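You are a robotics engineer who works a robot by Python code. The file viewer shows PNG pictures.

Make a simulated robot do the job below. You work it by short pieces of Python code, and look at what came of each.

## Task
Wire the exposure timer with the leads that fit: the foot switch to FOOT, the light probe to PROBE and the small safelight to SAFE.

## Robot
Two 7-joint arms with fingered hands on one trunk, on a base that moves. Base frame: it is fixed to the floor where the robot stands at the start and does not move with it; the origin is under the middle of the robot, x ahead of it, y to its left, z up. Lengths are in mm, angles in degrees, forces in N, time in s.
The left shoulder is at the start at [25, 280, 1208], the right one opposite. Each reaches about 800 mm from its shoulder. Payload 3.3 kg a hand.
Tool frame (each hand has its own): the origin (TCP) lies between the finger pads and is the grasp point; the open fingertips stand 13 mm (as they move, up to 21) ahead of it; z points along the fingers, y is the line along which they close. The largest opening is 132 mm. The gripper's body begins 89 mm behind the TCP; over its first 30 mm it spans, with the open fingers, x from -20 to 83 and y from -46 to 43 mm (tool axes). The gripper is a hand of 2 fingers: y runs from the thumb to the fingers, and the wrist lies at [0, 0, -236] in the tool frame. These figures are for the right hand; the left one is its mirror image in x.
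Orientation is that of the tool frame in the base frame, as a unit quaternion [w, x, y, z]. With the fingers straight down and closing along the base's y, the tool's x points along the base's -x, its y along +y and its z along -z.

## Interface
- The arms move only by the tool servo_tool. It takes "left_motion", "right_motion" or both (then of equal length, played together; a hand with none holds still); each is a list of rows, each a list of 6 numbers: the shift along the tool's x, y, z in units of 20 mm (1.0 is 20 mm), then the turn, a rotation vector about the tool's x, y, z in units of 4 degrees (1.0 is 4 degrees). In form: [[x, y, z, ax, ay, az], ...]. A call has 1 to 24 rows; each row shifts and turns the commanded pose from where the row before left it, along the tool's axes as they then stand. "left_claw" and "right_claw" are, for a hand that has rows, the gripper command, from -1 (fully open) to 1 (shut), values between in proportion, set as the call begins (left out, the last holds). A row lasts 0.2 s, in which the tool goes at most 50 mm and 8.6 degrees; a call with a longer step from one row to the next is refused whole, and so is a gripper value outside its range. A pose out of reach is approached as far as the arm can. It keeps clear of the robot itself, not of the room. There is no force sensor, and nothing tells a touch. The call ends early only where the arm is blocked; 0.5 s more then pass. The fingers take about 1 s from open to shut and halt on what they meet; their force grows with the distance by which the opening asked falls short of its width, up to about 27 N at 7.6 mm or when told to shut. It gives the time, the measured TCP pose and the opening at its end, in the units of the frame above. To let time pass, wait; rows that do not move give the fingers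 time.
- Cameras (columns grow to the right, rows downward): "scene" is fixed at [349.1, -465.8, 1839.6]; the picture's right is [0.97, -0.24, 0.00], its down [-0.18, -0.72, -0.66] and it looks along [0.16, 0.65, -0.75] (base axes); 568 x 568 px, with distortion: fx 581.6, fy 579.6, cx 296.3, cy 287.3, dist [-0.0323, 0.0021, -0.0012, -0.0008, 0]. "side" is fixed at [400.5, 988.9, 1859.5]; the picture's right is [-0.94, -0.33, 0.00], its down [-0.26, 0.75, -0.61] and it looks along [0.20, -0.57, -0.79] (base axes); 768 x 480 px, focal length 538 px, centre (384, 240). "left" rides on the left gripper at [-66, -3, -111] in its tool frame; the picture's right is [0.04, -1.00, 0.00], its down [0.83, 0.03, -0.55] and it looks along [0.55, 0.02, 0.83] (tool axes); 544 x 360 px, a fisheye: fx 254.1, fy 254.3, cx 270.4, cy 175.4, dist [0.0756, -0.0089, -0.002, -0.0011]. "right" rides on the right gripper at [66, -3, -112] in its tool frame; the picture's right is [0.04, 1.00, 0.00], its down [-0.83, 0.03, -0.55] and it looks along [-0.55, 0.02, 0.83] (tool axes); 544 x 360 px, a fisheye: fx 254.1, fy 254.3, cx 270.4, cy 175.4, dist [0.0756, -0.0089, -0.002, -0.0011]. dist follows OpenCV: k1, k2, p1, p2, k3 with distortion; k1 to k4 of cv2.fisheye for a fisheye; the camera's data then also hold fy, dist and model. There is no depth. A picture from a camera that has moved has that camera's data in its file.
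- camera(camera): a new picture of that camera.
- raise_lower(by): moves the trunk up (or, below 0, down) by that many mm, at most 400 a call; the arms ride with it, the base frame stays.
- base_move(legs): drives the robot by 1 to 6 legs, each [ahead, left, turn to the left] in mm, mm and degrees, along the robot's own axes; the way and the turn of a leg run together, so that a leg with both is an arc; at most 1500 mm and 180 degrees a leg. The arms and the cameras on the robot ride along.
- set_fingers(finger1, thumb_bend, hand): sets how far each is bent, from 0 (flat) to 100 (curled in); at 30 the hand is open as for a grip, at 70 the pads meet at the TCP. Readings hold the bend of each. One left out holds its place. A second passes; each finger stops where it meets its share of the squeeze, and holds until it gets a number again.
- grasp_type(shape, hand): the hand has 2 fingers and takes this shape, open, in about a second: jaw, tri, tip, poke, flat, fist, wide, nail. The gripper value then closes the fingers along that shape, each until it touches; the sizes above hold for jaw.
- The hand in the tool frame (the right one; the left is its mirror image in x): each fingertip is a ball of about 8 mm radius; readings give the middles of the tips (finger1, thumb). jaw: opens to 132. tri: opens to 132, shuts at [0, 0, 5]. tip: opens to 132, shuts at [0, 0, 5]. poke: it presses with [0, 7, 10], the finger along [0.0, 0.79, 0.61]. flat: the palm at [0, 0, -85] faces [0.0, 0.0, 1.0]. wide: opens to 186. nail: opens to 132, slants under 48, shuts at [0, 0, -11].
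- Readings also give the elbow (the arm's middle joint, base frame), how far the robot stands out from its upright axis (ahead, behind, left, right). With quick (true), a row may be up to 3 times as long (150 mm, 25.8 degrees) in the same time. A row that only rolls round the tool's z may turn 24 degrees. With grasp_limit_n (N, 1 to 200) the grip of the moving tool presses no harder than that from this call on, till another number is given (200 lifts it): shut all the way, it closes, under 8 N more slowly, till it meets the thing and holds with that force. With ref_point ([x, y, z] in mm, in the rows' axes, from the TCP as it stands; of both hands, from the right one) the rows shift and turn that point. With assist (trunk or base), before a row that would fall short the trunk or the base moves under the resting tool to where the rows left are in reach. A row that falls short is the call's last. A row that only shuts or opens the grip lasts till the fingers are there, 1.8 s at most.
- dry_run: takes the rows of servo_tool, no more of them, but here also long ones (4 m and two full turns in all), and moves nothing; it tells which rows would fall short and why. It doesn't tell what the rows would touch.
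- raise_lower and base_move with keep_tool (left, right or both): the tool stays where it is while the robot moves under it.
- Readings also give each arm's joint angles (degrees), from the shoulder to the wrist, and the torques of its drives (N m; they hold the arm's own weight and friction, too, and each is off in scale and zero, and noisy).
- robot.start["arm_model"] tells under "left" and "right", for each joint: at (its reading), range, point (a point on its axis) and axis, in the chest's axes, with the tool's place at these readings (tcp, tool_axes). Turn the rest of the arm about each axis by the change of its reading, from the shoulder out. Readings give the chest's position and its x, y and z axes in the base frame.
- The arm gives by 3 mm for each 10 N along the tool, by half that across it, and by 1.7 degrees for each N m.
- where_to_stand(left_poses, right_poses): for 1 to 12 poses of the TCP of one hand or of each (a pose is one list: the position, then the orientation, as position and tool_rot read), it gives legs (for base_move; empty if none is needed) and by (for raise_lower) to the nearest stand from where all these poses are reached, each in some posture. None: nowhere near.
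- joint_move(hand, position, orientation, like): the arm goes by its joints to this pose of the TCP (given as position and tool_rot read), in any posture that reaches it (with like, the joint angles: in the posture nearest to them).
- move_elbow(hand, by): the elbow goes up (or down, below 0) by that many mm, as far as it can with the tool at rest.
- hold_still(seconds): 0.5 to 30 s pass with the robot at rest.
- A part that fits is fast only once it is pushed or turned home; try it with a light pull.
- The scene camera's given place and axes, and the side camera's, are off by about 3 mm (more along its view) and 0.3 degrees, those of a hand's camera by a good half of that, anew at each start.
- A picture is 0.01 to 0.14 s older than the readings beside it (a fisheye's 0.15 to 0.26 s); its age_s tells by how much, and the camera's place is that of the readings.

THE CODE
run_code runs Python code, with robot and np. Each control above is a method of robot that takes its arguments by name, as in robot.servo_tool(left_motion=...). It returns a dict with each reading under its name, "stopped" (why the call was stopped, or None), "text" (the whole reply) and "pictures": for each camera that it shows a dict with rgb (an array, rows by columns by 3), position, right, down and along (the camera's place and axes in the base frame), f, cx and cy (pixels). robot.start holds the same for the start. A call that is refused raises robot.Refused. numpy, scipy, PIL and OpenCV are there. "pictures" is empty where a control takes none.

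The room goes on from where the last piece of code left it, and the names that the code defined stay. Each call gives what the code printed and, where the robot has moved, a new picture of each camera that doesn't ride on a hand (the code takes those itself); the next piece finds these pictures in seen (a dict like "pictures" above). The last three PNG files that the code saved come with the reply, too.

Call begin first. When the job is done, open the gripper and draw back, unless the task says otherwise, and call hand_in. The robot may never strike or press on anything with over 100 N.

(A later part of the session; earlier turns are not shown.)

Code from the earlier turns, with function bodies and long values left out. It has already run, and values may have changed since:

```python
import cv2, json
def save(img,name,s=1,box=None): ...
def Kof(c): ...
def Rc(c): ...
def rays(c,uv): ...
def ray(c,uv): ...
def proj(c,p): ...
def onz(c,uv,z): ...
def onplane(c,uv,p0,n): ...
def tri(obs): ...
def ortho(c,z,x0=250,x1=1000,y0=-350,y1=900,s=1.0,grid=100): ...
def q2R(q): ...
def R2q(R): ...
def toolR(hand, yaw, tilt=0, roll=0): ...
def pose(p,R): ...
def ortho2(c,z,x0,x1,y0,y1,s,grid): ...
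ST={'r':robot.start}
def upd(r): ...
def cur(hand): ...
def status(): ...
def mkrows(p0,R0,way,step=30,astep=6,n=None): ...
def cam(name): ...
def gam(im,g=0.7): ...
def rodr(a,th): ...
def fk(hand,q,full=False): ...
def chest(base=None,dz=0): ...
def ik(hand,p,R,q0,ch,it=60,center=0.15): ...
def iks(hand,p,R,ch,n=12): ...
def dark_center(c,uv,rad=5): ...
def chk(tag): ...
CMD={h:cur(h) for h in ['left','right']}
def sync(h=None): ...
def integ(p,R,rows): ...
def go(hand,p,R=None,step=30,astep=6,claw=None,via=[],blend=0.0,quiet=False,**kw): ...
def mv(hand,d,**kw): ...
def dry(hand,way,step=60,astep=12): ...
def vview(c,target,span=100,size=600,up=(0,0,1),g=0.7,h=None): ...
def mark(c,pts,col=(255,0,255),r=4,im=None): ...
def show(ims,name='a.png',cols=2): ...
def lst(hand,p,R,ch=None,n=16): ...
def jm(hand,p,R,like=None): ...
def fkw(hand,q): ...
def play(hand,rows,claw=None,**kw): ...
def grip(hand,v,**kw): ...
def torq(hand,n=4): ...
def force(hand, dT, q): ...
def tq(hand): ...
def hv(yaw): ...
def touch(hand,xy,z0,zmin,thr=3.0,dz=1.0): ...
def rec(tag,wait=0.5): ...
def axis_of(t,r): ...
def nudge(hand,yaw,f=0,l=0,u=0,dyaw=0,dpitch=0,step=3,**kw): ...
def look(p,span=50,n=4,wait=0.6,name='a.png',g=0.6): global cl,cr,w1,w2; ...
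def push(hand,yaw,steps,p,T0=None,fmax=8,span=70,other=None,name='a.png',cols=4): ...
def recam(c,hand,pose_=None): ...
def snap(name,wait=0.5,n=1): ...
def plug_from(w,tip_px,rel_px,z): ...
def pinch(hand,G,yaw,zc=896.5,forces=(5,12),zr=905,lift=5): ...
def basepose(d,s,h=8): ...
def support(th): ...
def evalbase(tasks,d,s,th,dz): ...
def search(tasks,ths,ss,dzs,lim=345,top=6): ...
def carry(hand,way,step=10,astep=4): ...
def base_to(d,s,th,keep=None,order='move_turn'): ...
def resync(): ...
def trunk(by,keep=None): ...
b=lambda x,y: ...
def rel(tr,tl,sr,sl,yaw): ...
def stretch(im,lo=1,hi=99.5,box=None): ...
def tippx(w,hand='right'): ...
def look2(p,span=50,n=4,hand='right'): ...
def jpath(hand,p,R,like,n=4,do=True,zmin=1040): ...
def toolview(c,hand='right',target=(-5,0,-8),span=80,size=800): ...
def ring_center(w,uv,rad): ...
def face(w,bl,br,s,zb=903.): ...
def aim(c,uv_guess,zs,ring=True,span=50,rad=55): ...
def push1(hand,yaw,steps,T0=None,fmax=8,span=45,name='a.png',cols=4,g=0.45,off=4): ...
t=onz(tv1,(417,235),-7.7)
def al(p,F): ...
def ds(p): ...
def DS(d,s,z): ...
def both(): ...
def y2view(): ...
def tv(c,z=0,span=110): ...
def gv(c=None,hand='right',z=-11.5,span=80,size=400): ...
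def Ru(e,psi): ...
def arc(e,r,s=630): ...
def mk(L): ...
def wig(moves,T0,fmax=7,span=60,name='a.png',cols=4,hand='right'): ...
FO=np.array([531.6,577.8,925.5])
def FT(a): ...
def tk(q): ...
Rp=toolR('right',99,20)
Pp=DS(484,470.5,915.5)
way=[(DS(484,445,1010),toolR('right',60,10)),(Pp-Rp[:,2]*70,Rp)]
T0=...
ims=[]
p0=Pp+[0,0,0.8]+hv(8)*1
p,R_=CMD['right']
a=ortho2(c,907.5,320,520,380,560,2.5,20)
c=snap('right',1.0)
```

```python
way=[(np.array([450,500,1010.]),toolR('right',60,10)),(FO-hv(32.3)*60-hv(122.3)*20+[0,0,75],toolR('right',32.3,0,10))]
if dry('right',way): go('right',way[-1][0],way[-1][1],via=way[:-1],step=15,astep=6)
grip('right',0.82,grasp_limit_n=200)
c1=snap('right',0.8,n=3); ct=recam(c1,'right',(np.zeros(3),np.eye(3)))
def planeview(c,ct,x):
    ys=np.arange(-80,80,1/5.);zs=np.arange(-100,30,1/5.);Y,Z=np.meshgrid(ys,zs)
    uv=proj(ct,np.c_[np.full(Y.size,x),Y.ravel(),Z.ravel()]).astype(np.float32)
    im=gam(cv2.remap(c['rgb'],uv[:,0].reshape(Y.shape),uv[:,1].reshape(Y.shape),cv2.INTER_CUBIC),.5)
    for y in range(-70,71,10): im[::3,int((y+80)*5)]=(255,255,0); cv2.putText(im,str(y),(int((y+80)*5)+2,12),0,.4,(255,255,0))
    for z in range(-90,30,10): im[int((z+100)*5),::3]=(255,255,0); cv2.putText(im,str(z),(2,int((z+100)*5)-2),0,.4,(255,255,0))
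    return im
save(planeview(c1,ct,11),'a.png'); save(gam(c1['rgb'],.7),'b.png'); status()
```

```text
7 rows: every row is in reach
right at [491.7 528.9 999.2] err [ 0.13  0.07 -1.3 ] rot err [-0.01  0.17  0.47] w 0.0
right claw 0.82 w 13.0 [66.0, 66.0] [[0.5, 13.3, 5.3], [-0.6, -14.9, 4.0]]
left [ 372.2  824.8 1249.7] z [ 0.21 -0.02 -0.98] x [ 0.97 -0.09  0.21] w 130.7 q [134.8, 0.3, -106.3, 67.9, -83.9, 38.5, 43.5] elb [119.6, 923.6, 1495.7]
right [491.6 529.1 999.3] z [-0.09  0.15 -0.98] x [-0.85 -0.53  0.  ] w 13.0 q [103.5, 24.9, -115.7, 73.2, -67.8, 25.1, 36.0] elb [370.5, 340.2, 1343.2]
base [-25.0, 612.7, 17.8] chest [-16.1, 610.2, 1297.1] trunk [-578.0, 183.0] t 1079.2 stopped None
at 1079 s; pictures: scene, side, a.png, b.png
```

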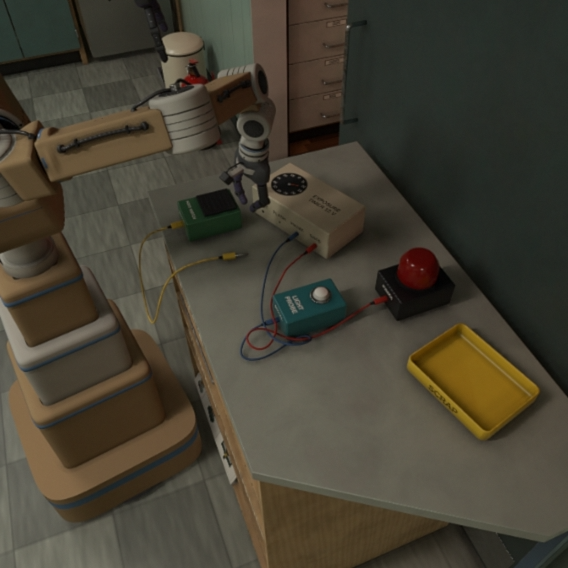

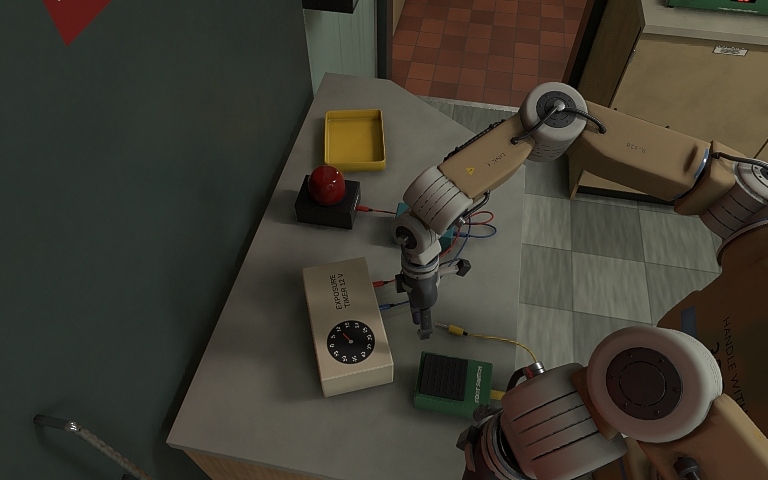

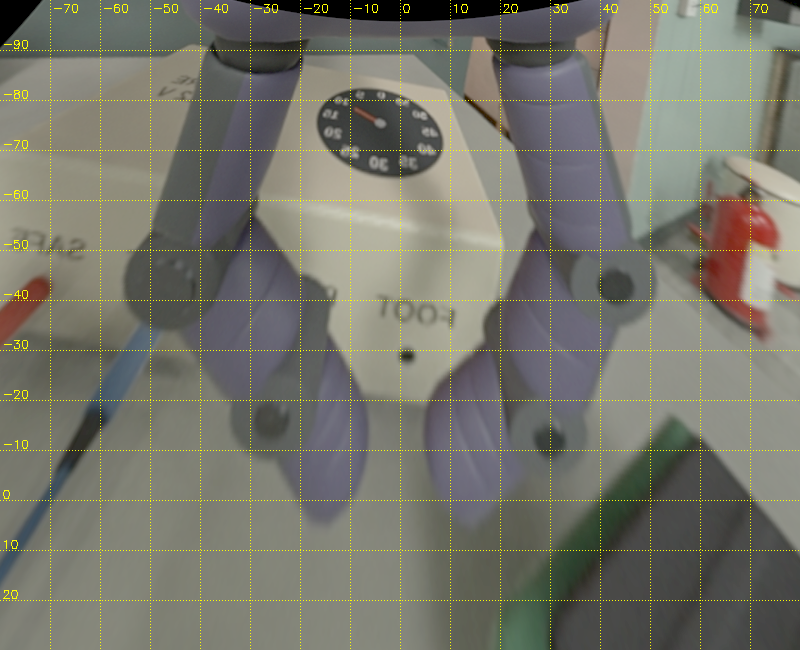

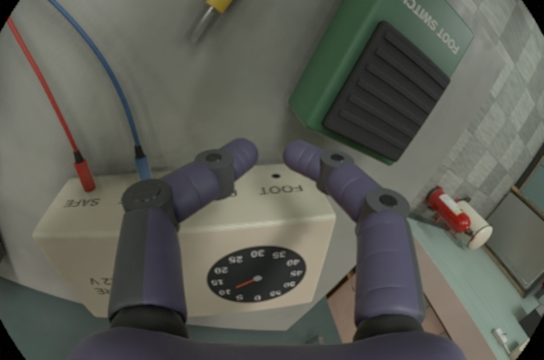

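```python
def RFr(ph): return toolR('right',32.3,0,ph)
def FT(a,ph): return FO-hv(32.3)*a-RFr(ph)[:,2]*6
q=ST['r']['right_joint angles']
for a,ph in ((44,45),(24,45),(24,20),(14,20)):
    q1,e,m,pts=ik('right',FT(a,ph),RFr(ph),q,chest(),it=40); print(a,ph,np.round(q1),round(e,1),round(m),'elbow',pts[3])
go('right',np.array([440,470,1000.]),toolR('right',10),step=15)
grip('left',0.9)
PL=np.array([472,616,1050.]); RL=toolR('left',-33,45)
way=[(np.array([410,720,1150.]),toolR('left',-20,30)),(PL,RL)]
if dry('left',way): go('left',PL,RL,via=way[:-1],step=20,astep=5)
cl=snap('left',0.6,n=3); save(gam(cl['rgb'],.7),'a.png'); save(vview(cl,FO-hv(32.3)*20,140,700,g=.5)['rgb'],'b.png'); status()
```

```text
44 45 [  81.   20. -127.   32.  -38.   71.   26.] 0.0 20 elbow [ 372.76  359.84 1235.17]
24 45 [  78.   16. -135.   23.  -15.   79.   46.] 0.0 12 elbow [ 367.33  374.46 1217.62]
24 20 [  89.   14. -117.   42.  -63.   37.   21.] 0.0 21 elbow [ 375.26  392.56 1275.06]
14 20 [  89.   10. -123.   35.  -60.   44.   22.] 0.0 24 elbow [ 371.4   411.57 1272.53]
right at [440.1 470.1 999. ] err [ 0.1  0.1 -1. ] rot err [-0.13  0.22 -0.02] w 13.0
left claw 0.9 w 6.3 [68.0, 68.0] [[0.8, 10.8, 5.7], [-0.4, -12.4, 5.2]]
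6 rows: every row is in reach
left at [ 471.5  615.2 1050.7] err [-0.5 -0.8  0.7] rot err [ 0.18 -0.01  0.39] w 6.3
left [ 471.3  615.1 1050.7] z [ 0.59 -0.38 -0.71] x [ 0.59 -0.38  0.71] w 6.3 q [101.8, -9.4, -112.6, 80.1, -33.4, -14.6, 39.6] elb [196.4, 902.2, 1343.7]
right [440.3 470.  999.1] z [-0. -0. -1.] x [-0.98 -0.17  0.  ] w 13.0 q [109.0, 33.9, -117.1, 101.5, -71.0, 11.8, 73.9] elb [359.2, 293.8, 1366.0]
base [-25.0, 612.7, 17.8] chest [-18.6, 611.0, 1296.0] trunk [-578.0, 183.0] t 1089.8 stopped None
at 1090 s; pictures: scene, side, a.png, b.png
```

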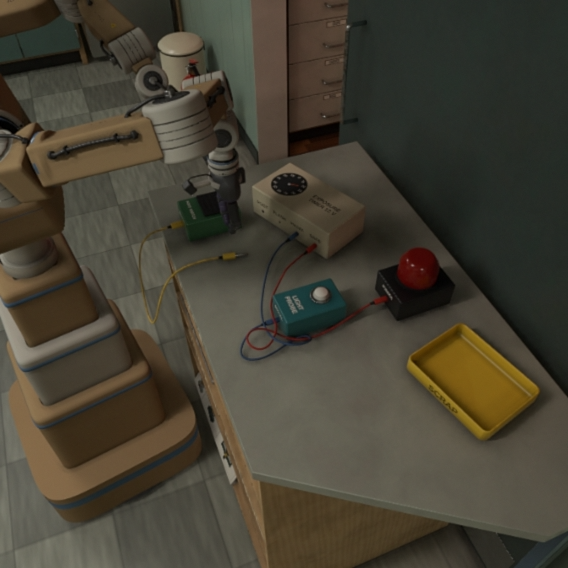

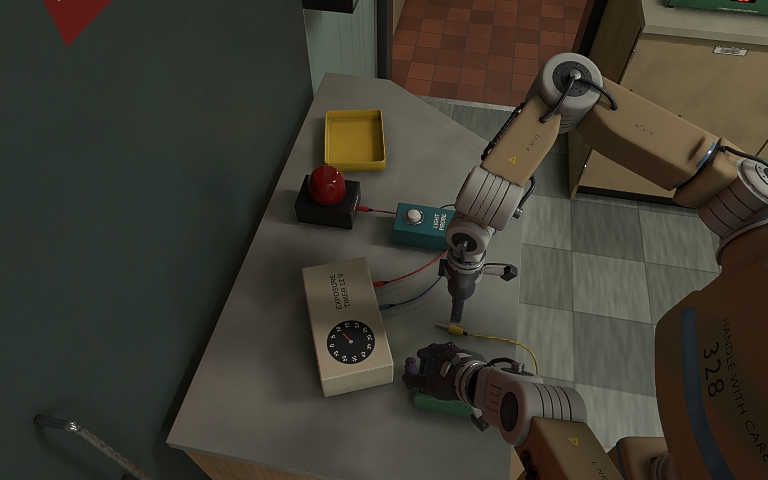

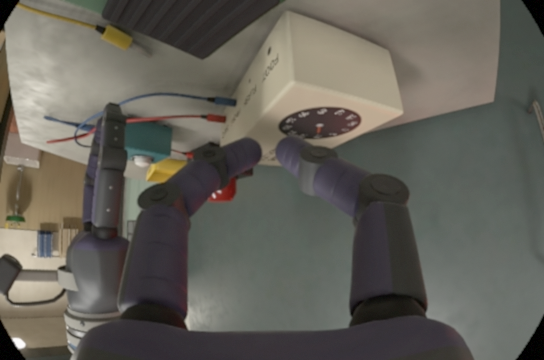

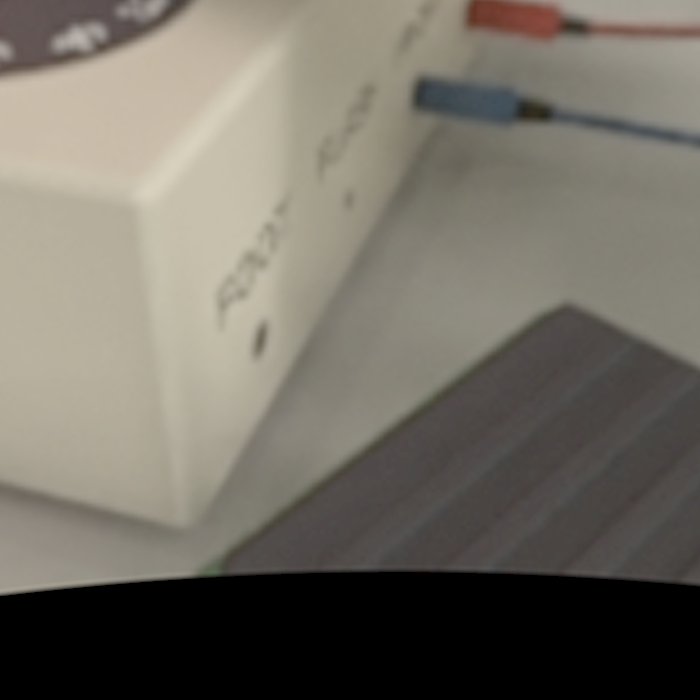

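```python
wl=vview(cl,FO,50,600,g=.5); wr=vview(c1,FO,50,600,g=.5)
ul=dark_center(wl,(300,300),45); ur=dark_center(wr,(300,300),45); print(ul,ur,tri([(wl,ul),(wr,ur)]))
trunk(-45,keep='both')
q=ST['r']['right_joint angles']
for a,ph in ((44,45),(24,45),(24,20),(14,20)):
    q1,e,m,pts=ik('right',FT(a,ph),RFr(ph),q,chest(),it=40); print(a,ph,np.round(q1),round(e,1),round(m))
grip('right',0.66)
yaw=-3; G=np.array([475,462,0])-hv(yaw)*39
if dry('right',[(G+[0,0,950],toolR('right',yaw)),(G+[0,0,912],toolR('right',yaw))]): go('right',G+[0,0,945],toolR('right',yaw),step=10)
c=snap('right',0.6,n=3); w=vview(c,G+hv(yaw)*5+[0,0,907.5],100,700,g=.6); save(w['rgb'],'a.png'); print(proj(w,np.array([G+hv(yaw)*39+[0,0,907.5],G-hv(yaw)*29+[0,0,907.5],G+[0,0,907.5]])))
show([wl,wr],'b.png'); status()
```

```text
[307.13 324.59] [294.4  305.52] (array([530.93, 578.04, 923.94]), array([0.64, 0.64]))
trunk [-16.1, 610.4, 1252.6] None
44 45 [  88.   23. -123.   40.  -49.   68.   21.] 0.0 24
24 45 [  87.   18. -131.   32.  -34.   76.   33.] 0.0 16
24 20 [  96.   17. -117.   49.  -64.   39.   24.] 0.0 20
14 20 [  95.   13. -122.   42.  -63.   44.   23.] 0.0 21
right claw 0.66 w 22.2 [63.0, 63.0] [[-0.7, 18.7, 4.6], [-0.1, -19.2, 3.3]]
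3 rows: every row is in reach
right at [437.7 463.6 945.4] err [ 1.65 -0.44  0.4 ] rot err [-0.11  0.12  0.14] w 22.5
[[358.73 152.13]
 [338.48 585.01]
 [348.   381.5 ]]
left [ 472.1  616.9 1050. ] z [ 0.59 -0.38 -0.71] x [ 0.59 -0.38  0.71] w 6.3 q [108.1, -8.3, -108.8, 81.9, -37.7, -10.9, 42.7] elb [191.0, 904.7, 1328.7]
right [437.6 463.7 945.7] z [ 0.  0. -1.] x [-1.    0.05  0.  ] w 22.5 q [109.4, 35.1, -119.3, 103.4, -68.8, 10.4, 87.1] elb [362.2, 283.9, 1318.9]
base [-25.0, 612.7, 17.8] chest [-15.8, 610.1, 1249.0] trunk [-533.0, 228.0] t 1094.4 stopped None
at 1094 s; pictures: scene, side, a.png, b.png
```

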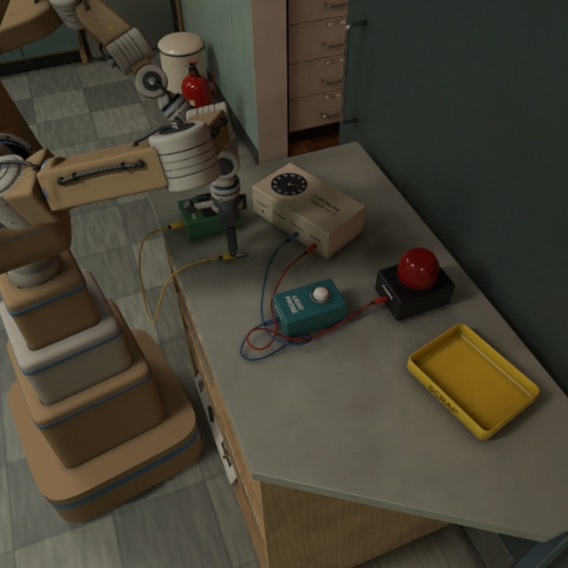

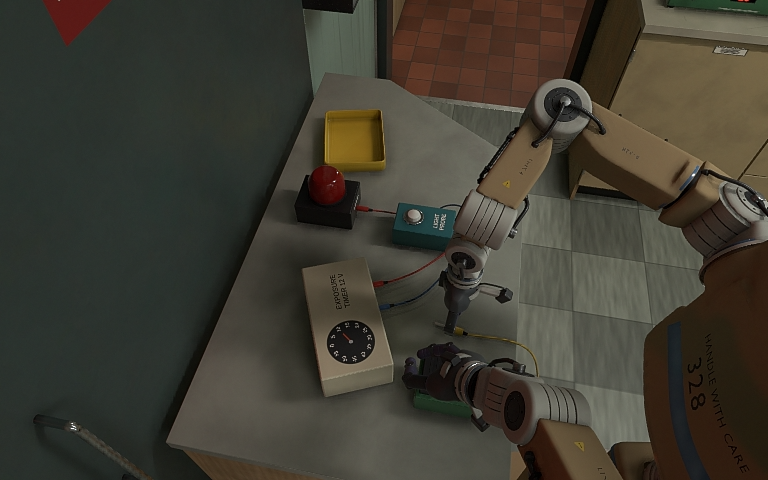

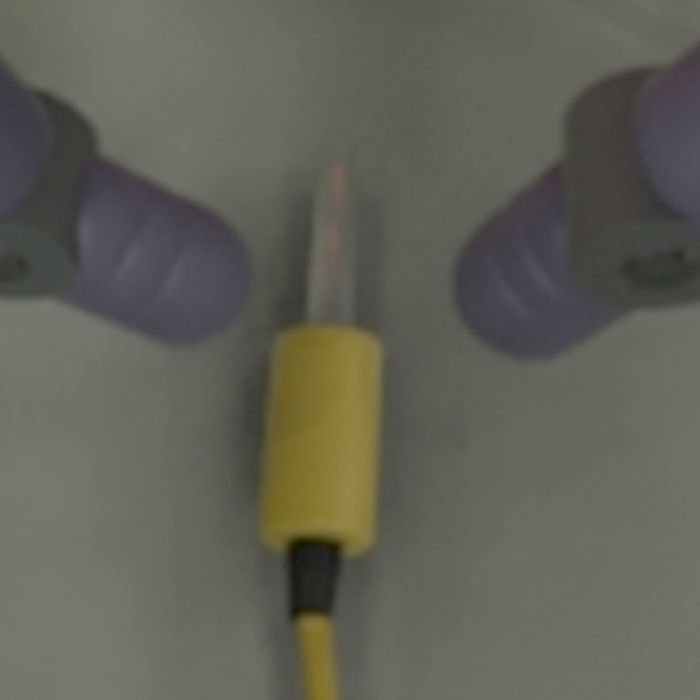

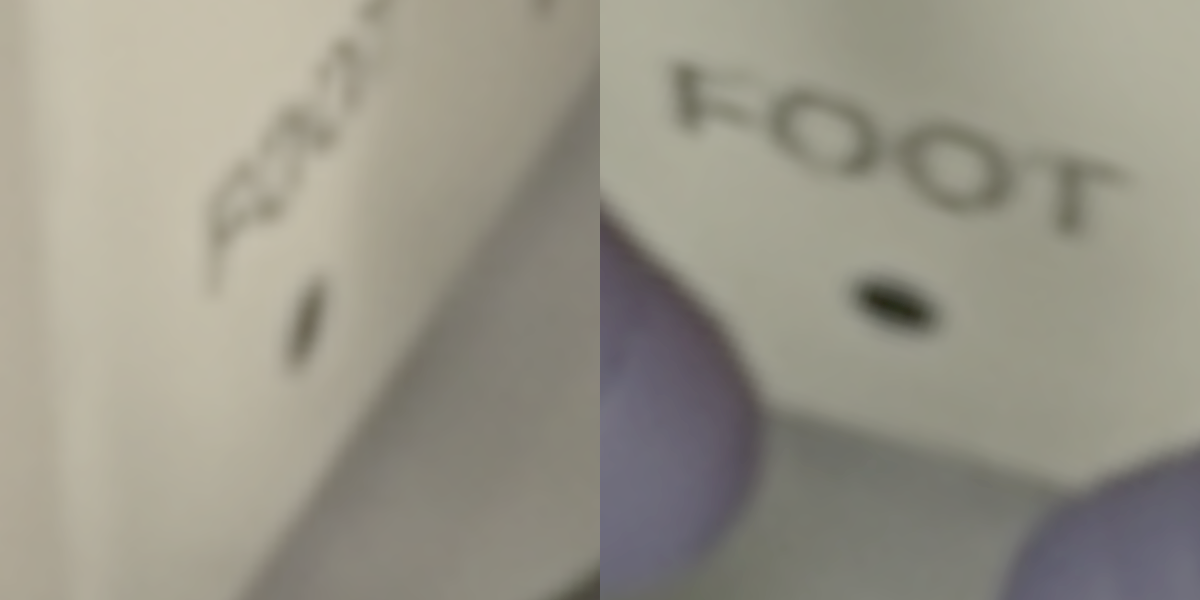

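```python
tY,yY=plug_from(w,(337,175),(312,617),907.5)
YAW=32.3; LF=hv(122.3); FO=np.array([531.3,577.9,925.0])
grip('right',0.82)
R45=RFr(45)
way=[(np.array([450,480,985.]),toolR('right',10,0,10)),(FT(46,45)-LF*10+[0,0,48],R45)]
if dry('right',way+[(FT(46,45)-LF*8,R45),(FT(24,45),R45)]):
    go('right',way[-1][0],R45,via=way[:-1],step=12,astep=5); T0,q=torq('right',2)
    for p in (FT(45,45)-LF*8+[0,0,25],FT(45,45)-LF*8+[0,0,10],FT(45,45)-LF*6,FT(44,45)-LF*3,FT(44,45)):
        go('right',p,R45,step=4); T,q=torq('right',1); f=force('right',T-T0,q); print(f)
        if np.linalg.norm(f)>4: break
    cr=snap('right',0.5,n=2); cl=snap('left',0,n=2)
    show([vview(cr,FO-hv(YAW)*40,130,600,g=.5),vview(cl,FO-hv(YAW)*35+[0,0,15],130,600,g=.5)]); save(gam(cr['rgb'],.7),'b.png')
status()
```

```text
tip [470.79 465.4  907.5 ] relief [402.97 468.99 907.5 ] len 67.91967922291848 yaw -3.030995631927967
right claw 0.82 w 10.6 [72.0, 67.0] [[0.1, 4.7, 2.0], [-0.7, -9.1, 1.3]]
8 rows: every row is in reach
right at [502.  539.8 977. ] err [ 1.97 -1.48 -0.24] rot err [ 0.23 -0.18  0.14] w 12.7
right at [500.1 543.1 954.6] err [ 0.29 -0.41  0.36] rot err [ 0.12 -0.17  0.05] w 12.7
[0.14 0.07 0.12]
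right at [501.9 543.7 938.7] err [ 2.09  0.19 -0.54] rot err [ 0.12 -0.17  0.05] w 12.7
[-0.05  0.8  -0.36]
right at [500.  546.2 928.8] err [ 1.26  1.   -0.44] rot err [ 0.12 -0.17  0.05] w 12.7
[-0.03  0.38 -0.38]
right at [500.3 548.4 929.4] err [2.32 0.13 0.16] rot err [ 0.12 -0.17  0.05] w 12.7
[ 0.13  0.52 -0.07]
right at [498.6 551.6 928.3] err [ 2.22  0.8  -0.94] rot err [ 0.04 -0.3   0.02] w 12.7
[-0.21  0.42 -0.31]
left [ 472.1  616.9 1050. ] z [ 0.6  -0.38 -0.71] x [ 0.6  -0.38  0.71] w 6.3 q [108.2, -8.3, -108.7, 82.0, -37.8, -11.0, 42.7] elb [193.8, 904.5, 1327.4]
right [498.4 551.8 928.6] z [-0.37  0.6  -0.71] x [-0.85 -0.53 -0.  ] w 12.7 q [90.2, 25.4, -125.1, 44.9, -42.3, 66.6, 26.8] elb [374.4, 335.6, 1231.5]
base [-25.0, 612.7, 17.8] chest [-15.3, 610.1, 1249.0] trunk [-533.0, 228.0] t 1107.9 stopped None
at 1108 s; pictures: scene, side, a.png, b.png
```

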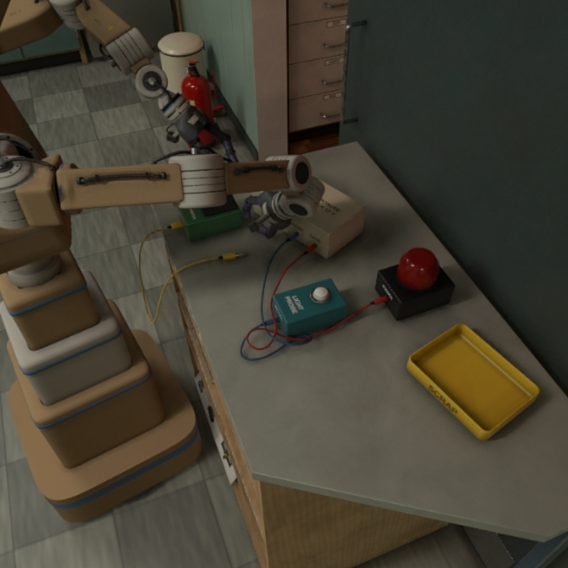

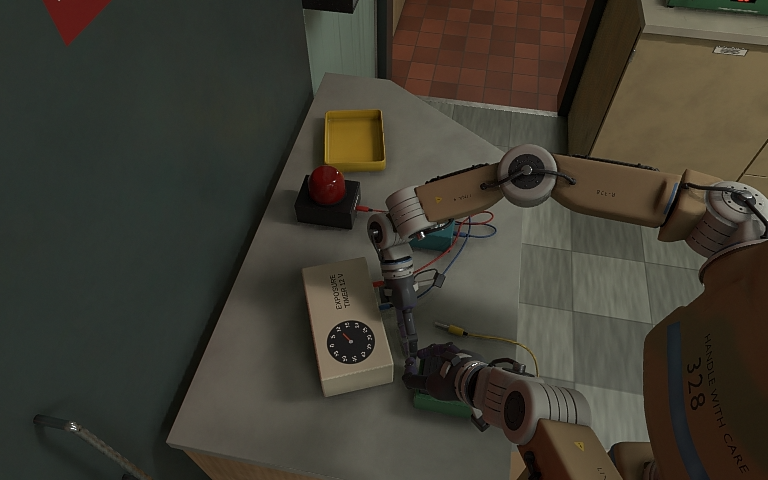

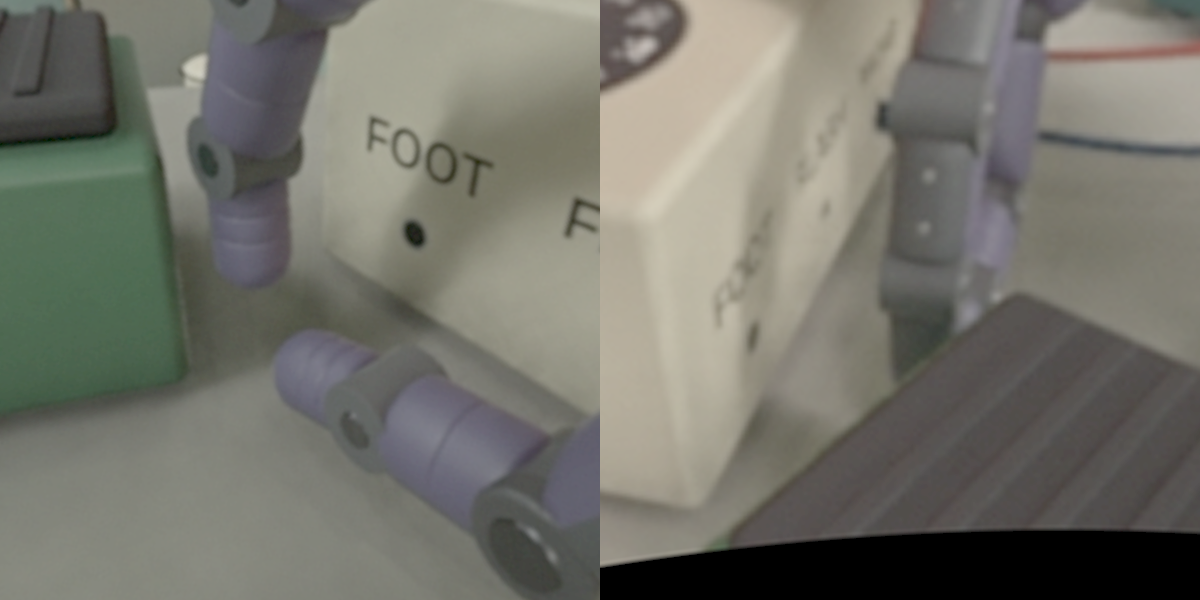

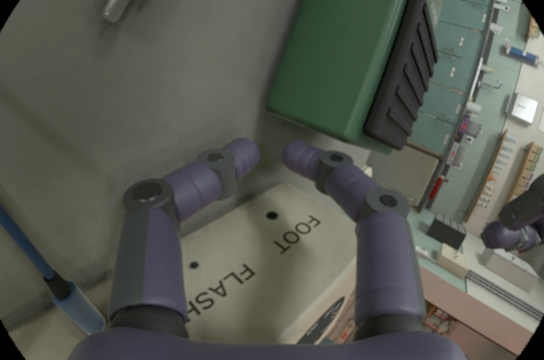

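```python
go('right',FT(45,45)-LF*8,R45,step=4,quiet=True); go('right',FT(46,45)-LF*10+[0,0,48],R45,step=10,quiet=True)
yaw=yY; G=tY-hv(yaw)*40.5
go('right',G+[0,0,965],toolR('right',yaw),via=[(np.array([450,480,985.]),toolR('right',10,0,10))],step=14,astep=5)
grip('right',0.64); go('right',G+[0,0,935],toolR('right',yaw),step=8)
c=snap('right',0.6,n=3); w=vview(c,G+hv(yaw)*5+[0,0,907.5],100,700,g=.5); im=w['rgb'].copy()
uv=proj(w,np.array([G+hv(yaw)*40.5+[0,0,907.5],G-hv(yaw)*27.5+[0,0,907.5],G+[0,0,907.5]])); print(uv)
for u in uv: cv2.circle(im,(int(u[0]),int(u[1])),3,(0,255,255),1)
save(im,'a.png')
```

```text
right at [432.2 467.  964.4] err [ 1.85 -0.54 -0.6 ] rot err [ 0.22 -0.35  0.28] w 12.7
right claw 0.64 w 24.1 [63.0, 63.0] [[0.2, 19.4, 5.9], [0.4, -19.7, 5.6]]
right at [432.2 466.4 934.6] err [ 1.85 -1.14 -0.4 ] rot err [ 0.22 -0.35  0.28] w 24.4
[[359.01 148.9 ]
 [338.9  573.08]
 [348.   381.12]]
at 1116 s; pictures: scene, side, a.png
```

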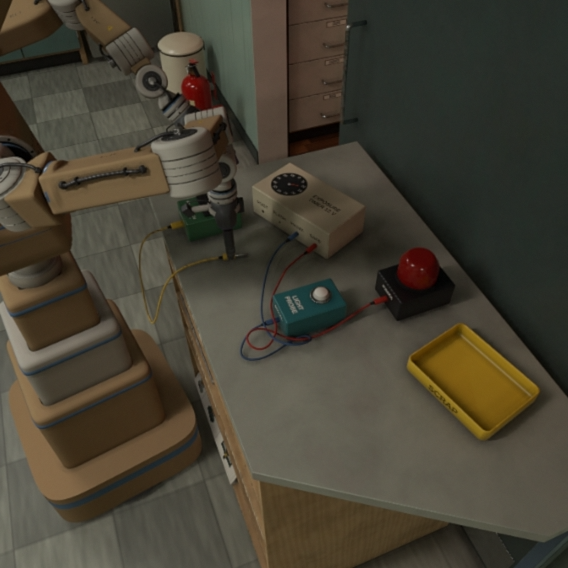

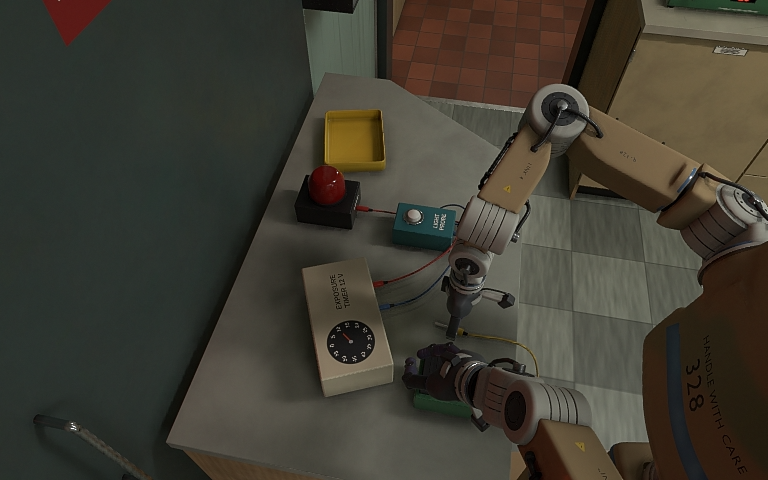

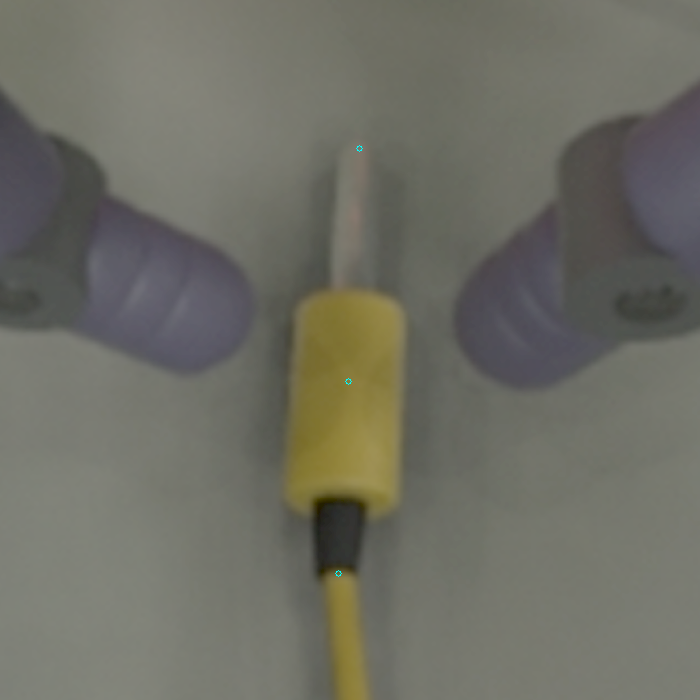

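```python
G=tY-hv(yaw)*42+hv(yaw+90)*0.7
go('right',G+[0,0,922],toolR('right',yaw),step=6)
T0=touch('right',G[:2],917.5,909,thr=5)
GV=[gv(z=6)]
grip('right',1,grasp_limit_n=5); upd(robot.hold_still(seconds=2)); T,q=tq('right'); f=force('right',T-T0,q); print(f,ST['r']['right_width'])
if f[2]<3.5: mv('right',[0,0,-0.8],quiet=True)
grip('right',1,grasp_limit_n=11); GV.append(gv(z=6)); T,q=tq('right'); print(force('right',T-T0,q),cur('right')[0],ST['r']['right_fingertips'])
mv('right',[0,0,4],quiet=True); mv('right',[0,0,8],quiet=True); c=snap('right',0.5,n=2); GV.append(gv(c,z=6)); show(GV,cols=3)
ct=recam(c,'right',(np.zeros(3),np.eye(3))); wt=vview(ct,[-10,0,6],80,800,up=(0,0,-1),g=.45); save(wt['rgb'],'b.png'); print(proj(wt,np.array([[-42,0,6.5],[-12,0,6.5],[16,0,6.5],[26,0,6.5]])))
```

```text
right at [432.  468.7 920.5] err [ 3.11  0.38 -1.5 ] rot err [ 0.22 -0.35  0.28] w 24.4
  z 916.5 meas 915.8 F [-0.28 -0.02  1.49]
  z 915.5 meas 915.4 F [-0.22 -0.21  1.91]
  z 914.5 meas 914.8 F [-0.14 -0.23  2.49]
  z 913.5 meas 914.4 F [ 0.09 -0.7   6.06]
right claw 1 w 13.2 [66.0, 66.0] [[-0.1, 14.1, 4.5], [-0.4, -15.4, 4.7]]
[-0.22 -1.54  4.96] 12.0
right claw 1 w 11.9 [68.0, 66.0] [[-0.1, 13.4, 4.7], [-0.3, -13.0, 3.3]]
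[-0.05 -1.27  3.63] [429.5 467.3 913.1] [[-0.5, 11.9, 4.9], [-0.3, -13.0, 3.3]]
[[410.71 163.3 ]
 [400.28 385.56]
 [388.14 644.39]
 [383.07 752.51]]
at 1126 s; pictures: scene, side, a.png, b.png
```

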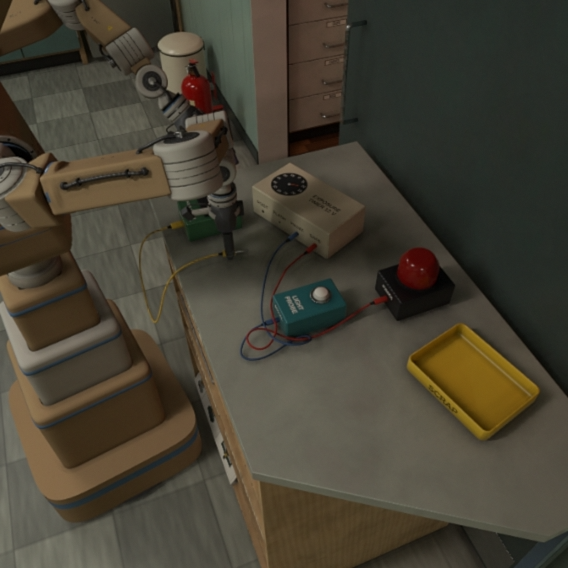

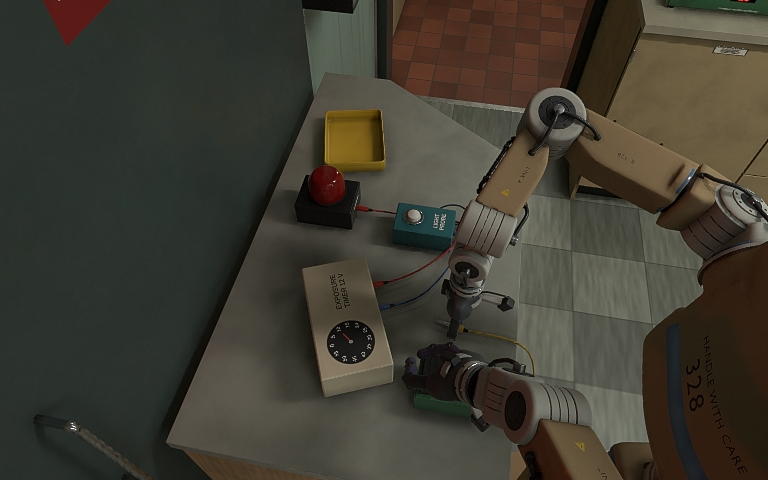

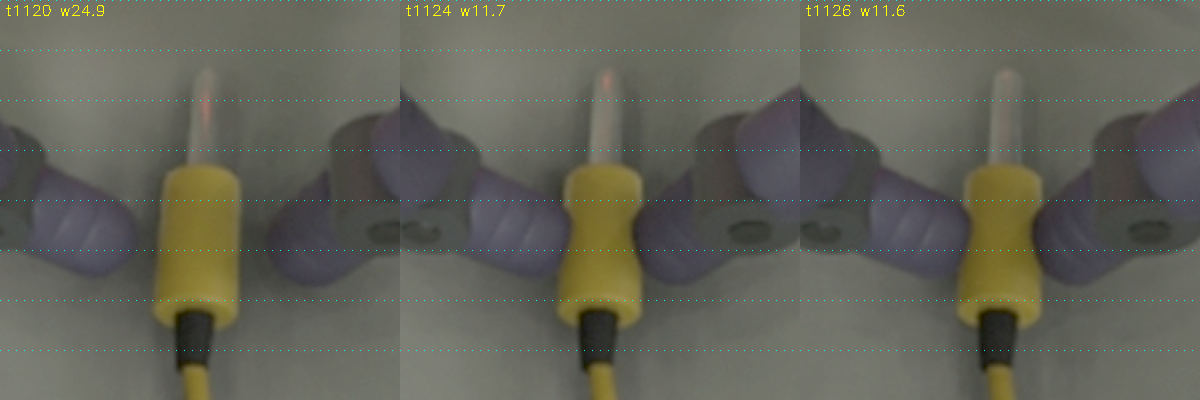

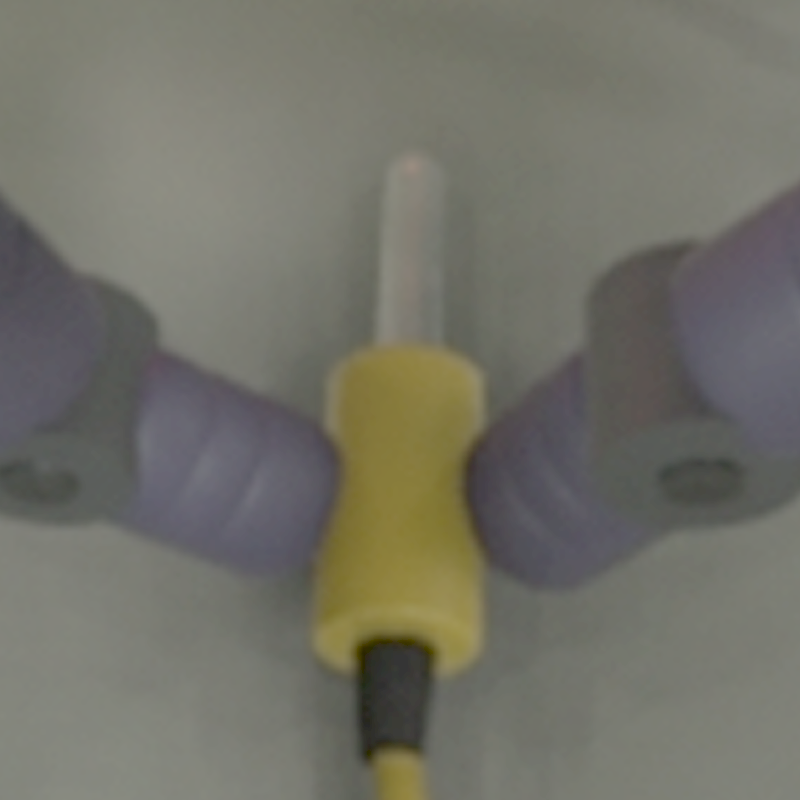

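```python
P=np.array([onz(wt,u,6.3) for u in [(415.5,170),(407,390),(398,640),(395,752)]]); print(P,np.diff(P[:,0]))
TIP=P[0].copy(); ax=np.polyfit(P[:,0],P[:,1],1); print(np.degrees(np.arctan(ax[0])))
Rc=R45@rodr([0,0,1],-np.arctan(ax[0])); print('axis',Rc@np.array([-1,-ax[0],0]),hv(YAW))
def TP(f,l,u): return FO+hv(YAW)*f+LF*l+[0,0,u]-Rc@TIP
way=[(G+[8,3,950],toolR('right',5,0,5)),(np.array([470,500,970.]),toolR('right',20,0,25)),(TP(-6,-12,42),Rc)]
if dry('right',way+[(TP(-5,0,0),Rc),(TP(16,0,0),Rc)]):
    r=go('right',way[-1][0],Rc,via=way[:-1],step=9,astep=4)
    if r['right_width']>9:
        go('right',TP(-5.5,-7,12),Rc,step=6); go('right',TP(-5,-3,0),Rc,step=4); go('right',TP(-5,0,0),Rc,step=3)
cr=snap('right',0.5,n=3); cl=snap('left',0,n=3)
wr=vview(cr,FO-hv(YAW)*12,60,600,g=.5); wl=vview(cl,FO-hv(YAW)*12,60,600,g=.5); show([wr,wl]); GV.append(gv(cr,z=6)); show(GV[-2:],'b.png')
p,R_=CMD['right']; t=p+R_@TIP
for w_ in (wr,wl): print(proj(w_,np.array([FO,t,t-hv(YAW)*30])))
```

```text
[[-40.84  -0.58   6.3 ]
 [-11.36  -0.7    6.3 ]
 [ 15.63  -0.88   6.3 ]
 [ 25.98  -1.03   6.3 ]] [29.48 26.99 10.36]
-0.37064722696771324
axis [ 0.85  0.53 -0.  ] [0.85 0.53 0.  ]
8 rows: every row is in reach
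right at [502.9 540.2 972.1] err [2.71 0.73 0.05] rot err [-0.04 -0.28  0.15] w 11.6
right at [499.2 544.  943.7] err [1.26 0.04 1.65] rot err [-0.19 -0.32  0.13] w 11.6
right at [500.  548.8 931. ] err [3.78 1.19 0.95] rot err [-0.2  -0.28  0.03] w 11.6
right at [498.1 550.9 931.9] err [3.48 0.75 1.85] rot err [-0.23 -0.18  0.07] w 11.6
Traceback (most recent call last):
  File "code165", line 11, in <module>
    wr=vview(cr,FO-hv(YAW)*12,60,600,g=.5); wl=vview(cl,FO-hv(YAW)*12,60,600,g=.5); show([wr,wl]); GV.append(gv(cr,z=6)); show(GV[-2:],'b.png')
  File "code11", line 35, in vview
    uv=proj(c,Pp).astype(np.float32)
       ~~~~^^^^^^
  File "code2", line 18, in proj
    p=np.array(p,float).reshape(-1,3); q=(p-c['position'])@Rc(c)
                                                           ~~^^^
TypeError: 'numpy.ndarray' object is not callable
at 1135 s; pictures: scene, side
```

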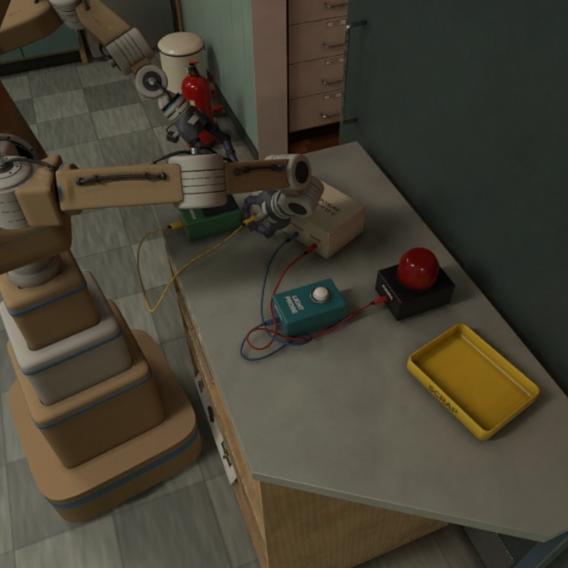

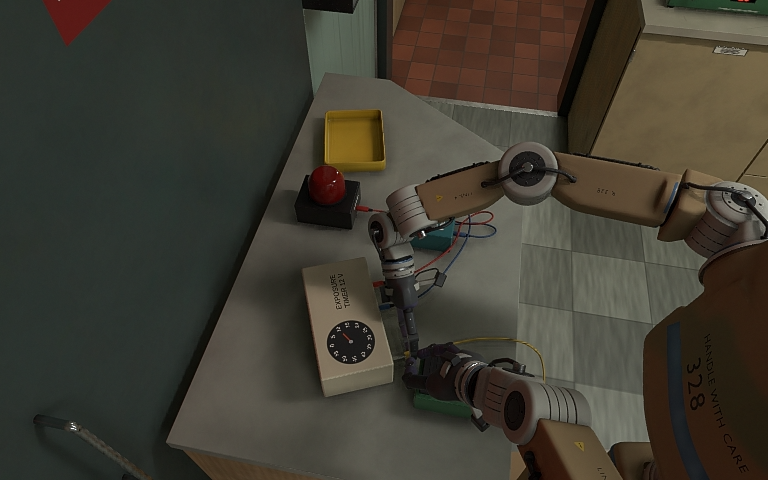

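```python
RI=Rc.copy()
def Rc(c): return np.c_[c['right'],c['down'],c['along']]
def TP(f,l,u): return FO+hv(YAW)*f+LF*l+[0,0,u]-RI@TIP
wr=vview(cr,FO-hv(YAW)*12,60,600,g=.5); wl=vview(cl,FO-hv(YAW)*12,60,600,g=.5); show([wr,wl]); GV.append(gv(cr,z=6)); show(GV[-2:],'b.png')
p,R_=CMD['right']; t=p+R_@TIP
for w_ in (wr,wl): print(proj(w_,np.array([FO,t,t-hv(YAW)*30])))
```

```text
[[373.52 253.14]
 [343.55 271.91]
 [134.75 402.69]]
[[188.63 273.08]
 [234.47 284.01]
 [520.38 352.13]]
at 1135 s; pictures: a.png, b.png
```

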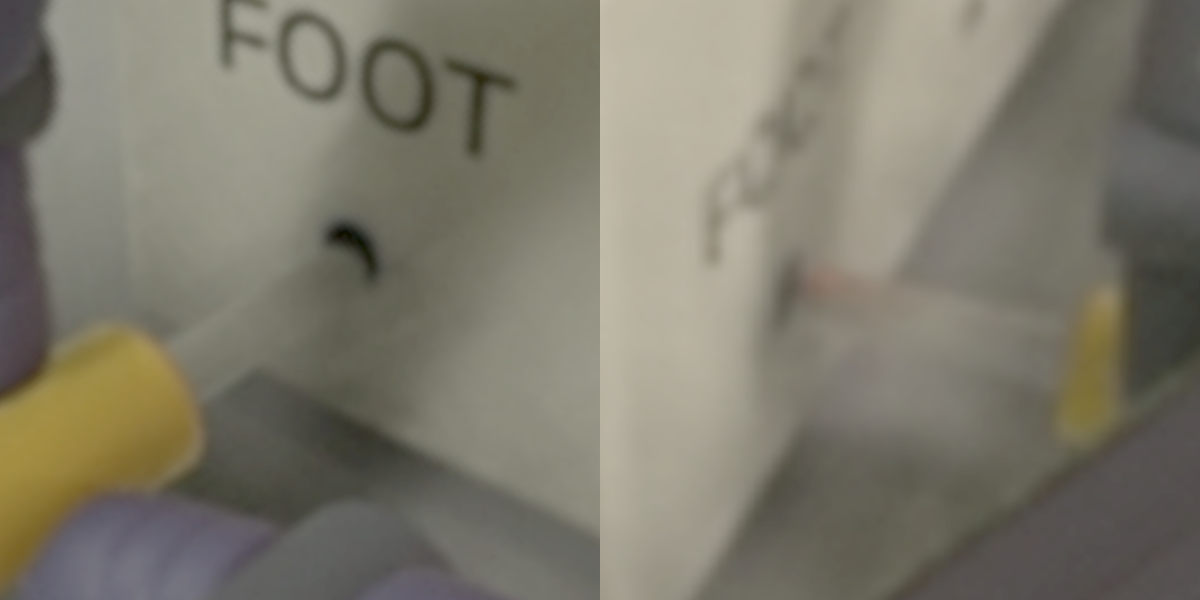

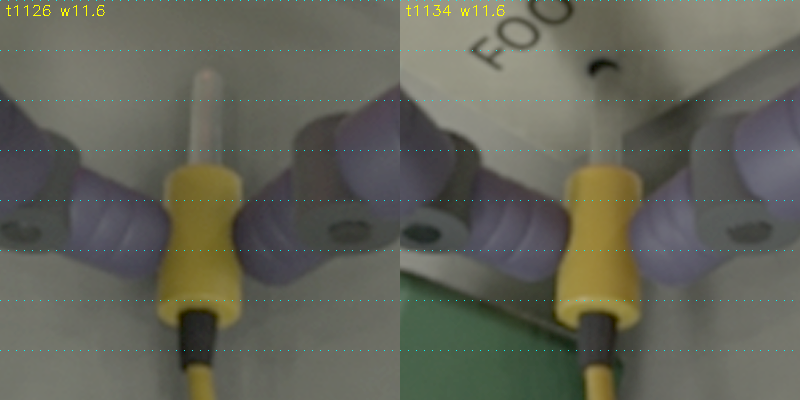

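```python
def enh(w):
    im=w['rgb'].astype(float); g=im.mean(2); lo,hi=np.percentile(g[150:450,100:500],[1,99.5]); o=np.clip((im-lo)/(hi-lo),0,1)*255; o=o.astype(np.uint8).copy()
    for k in range(0,600,50): o[k,::10]=(0,255,255); o[::10,k]=(0,255,255)
    return o
def views():
    global cr,cl,wr,wl
    up_r=-(RI[:,2]); wr=vview(cr,FO-hv(YAW)*14,50,600,up=RI[:,1],g=.7); wl=vview(cl,FO-hv(YAW)*14,50,600,up=np.cross(FO-cl['position'],-hv(YAW))*-1,g=.7)
    return [enh(wr),enh(wl)]
show(views())
for w_ in (wr,wl): print(proj(w_,np.array([FO,FO-hv(YAW)*10,FO+LF*10,FO+[0,0,10]])))
```

```text
[[421.85 300.03]
 [335.88 299.66]
 [368.01 223.39]
 [478.47 216.14]]
[[139.87 299.5 ]
 [253.41 299.5 ]
 [110.9  379.72]
 [114.59 208.25]]
at 1135 s; pictures: a.png
```

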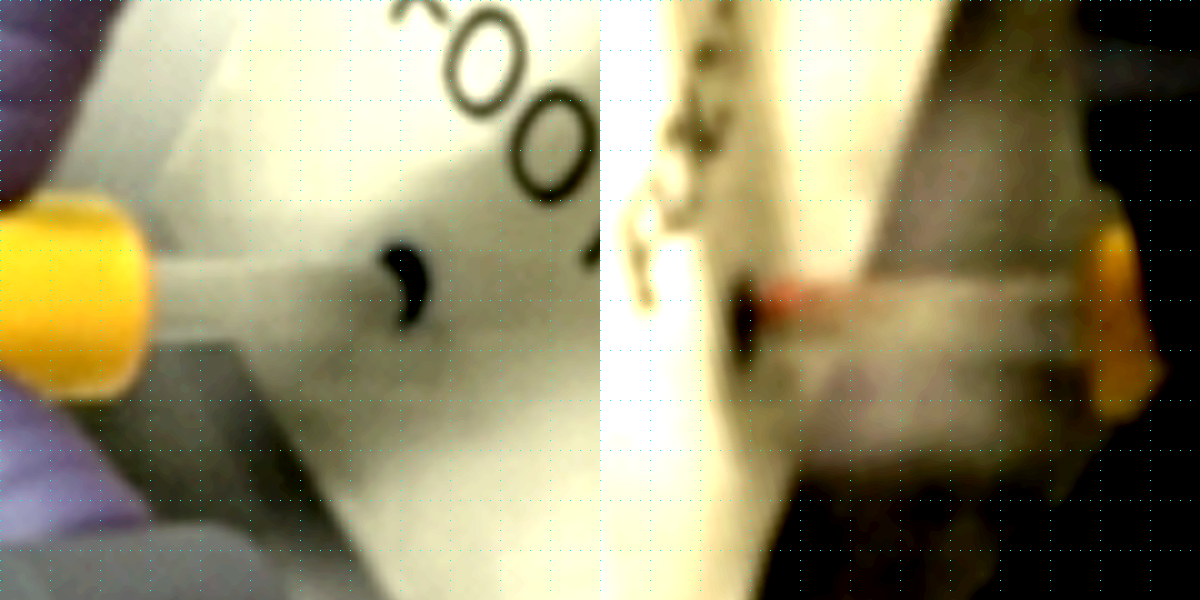

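```python
nudge('right',YAW,f=-0.3,l=1.0,u=0.65)
cr=snap('right',0.5,n=3); cl=snap('left',0,n=3); show(views()); print(ST['r']['right_width'])
```

```text
right at [497.8 551.1 932. ] err [3.97 0.27 1.3 ] rot err [-0.09 -0.29  0.12] w 11.6
11.6
at 1136 s; pictures: scene, side, a.png
```

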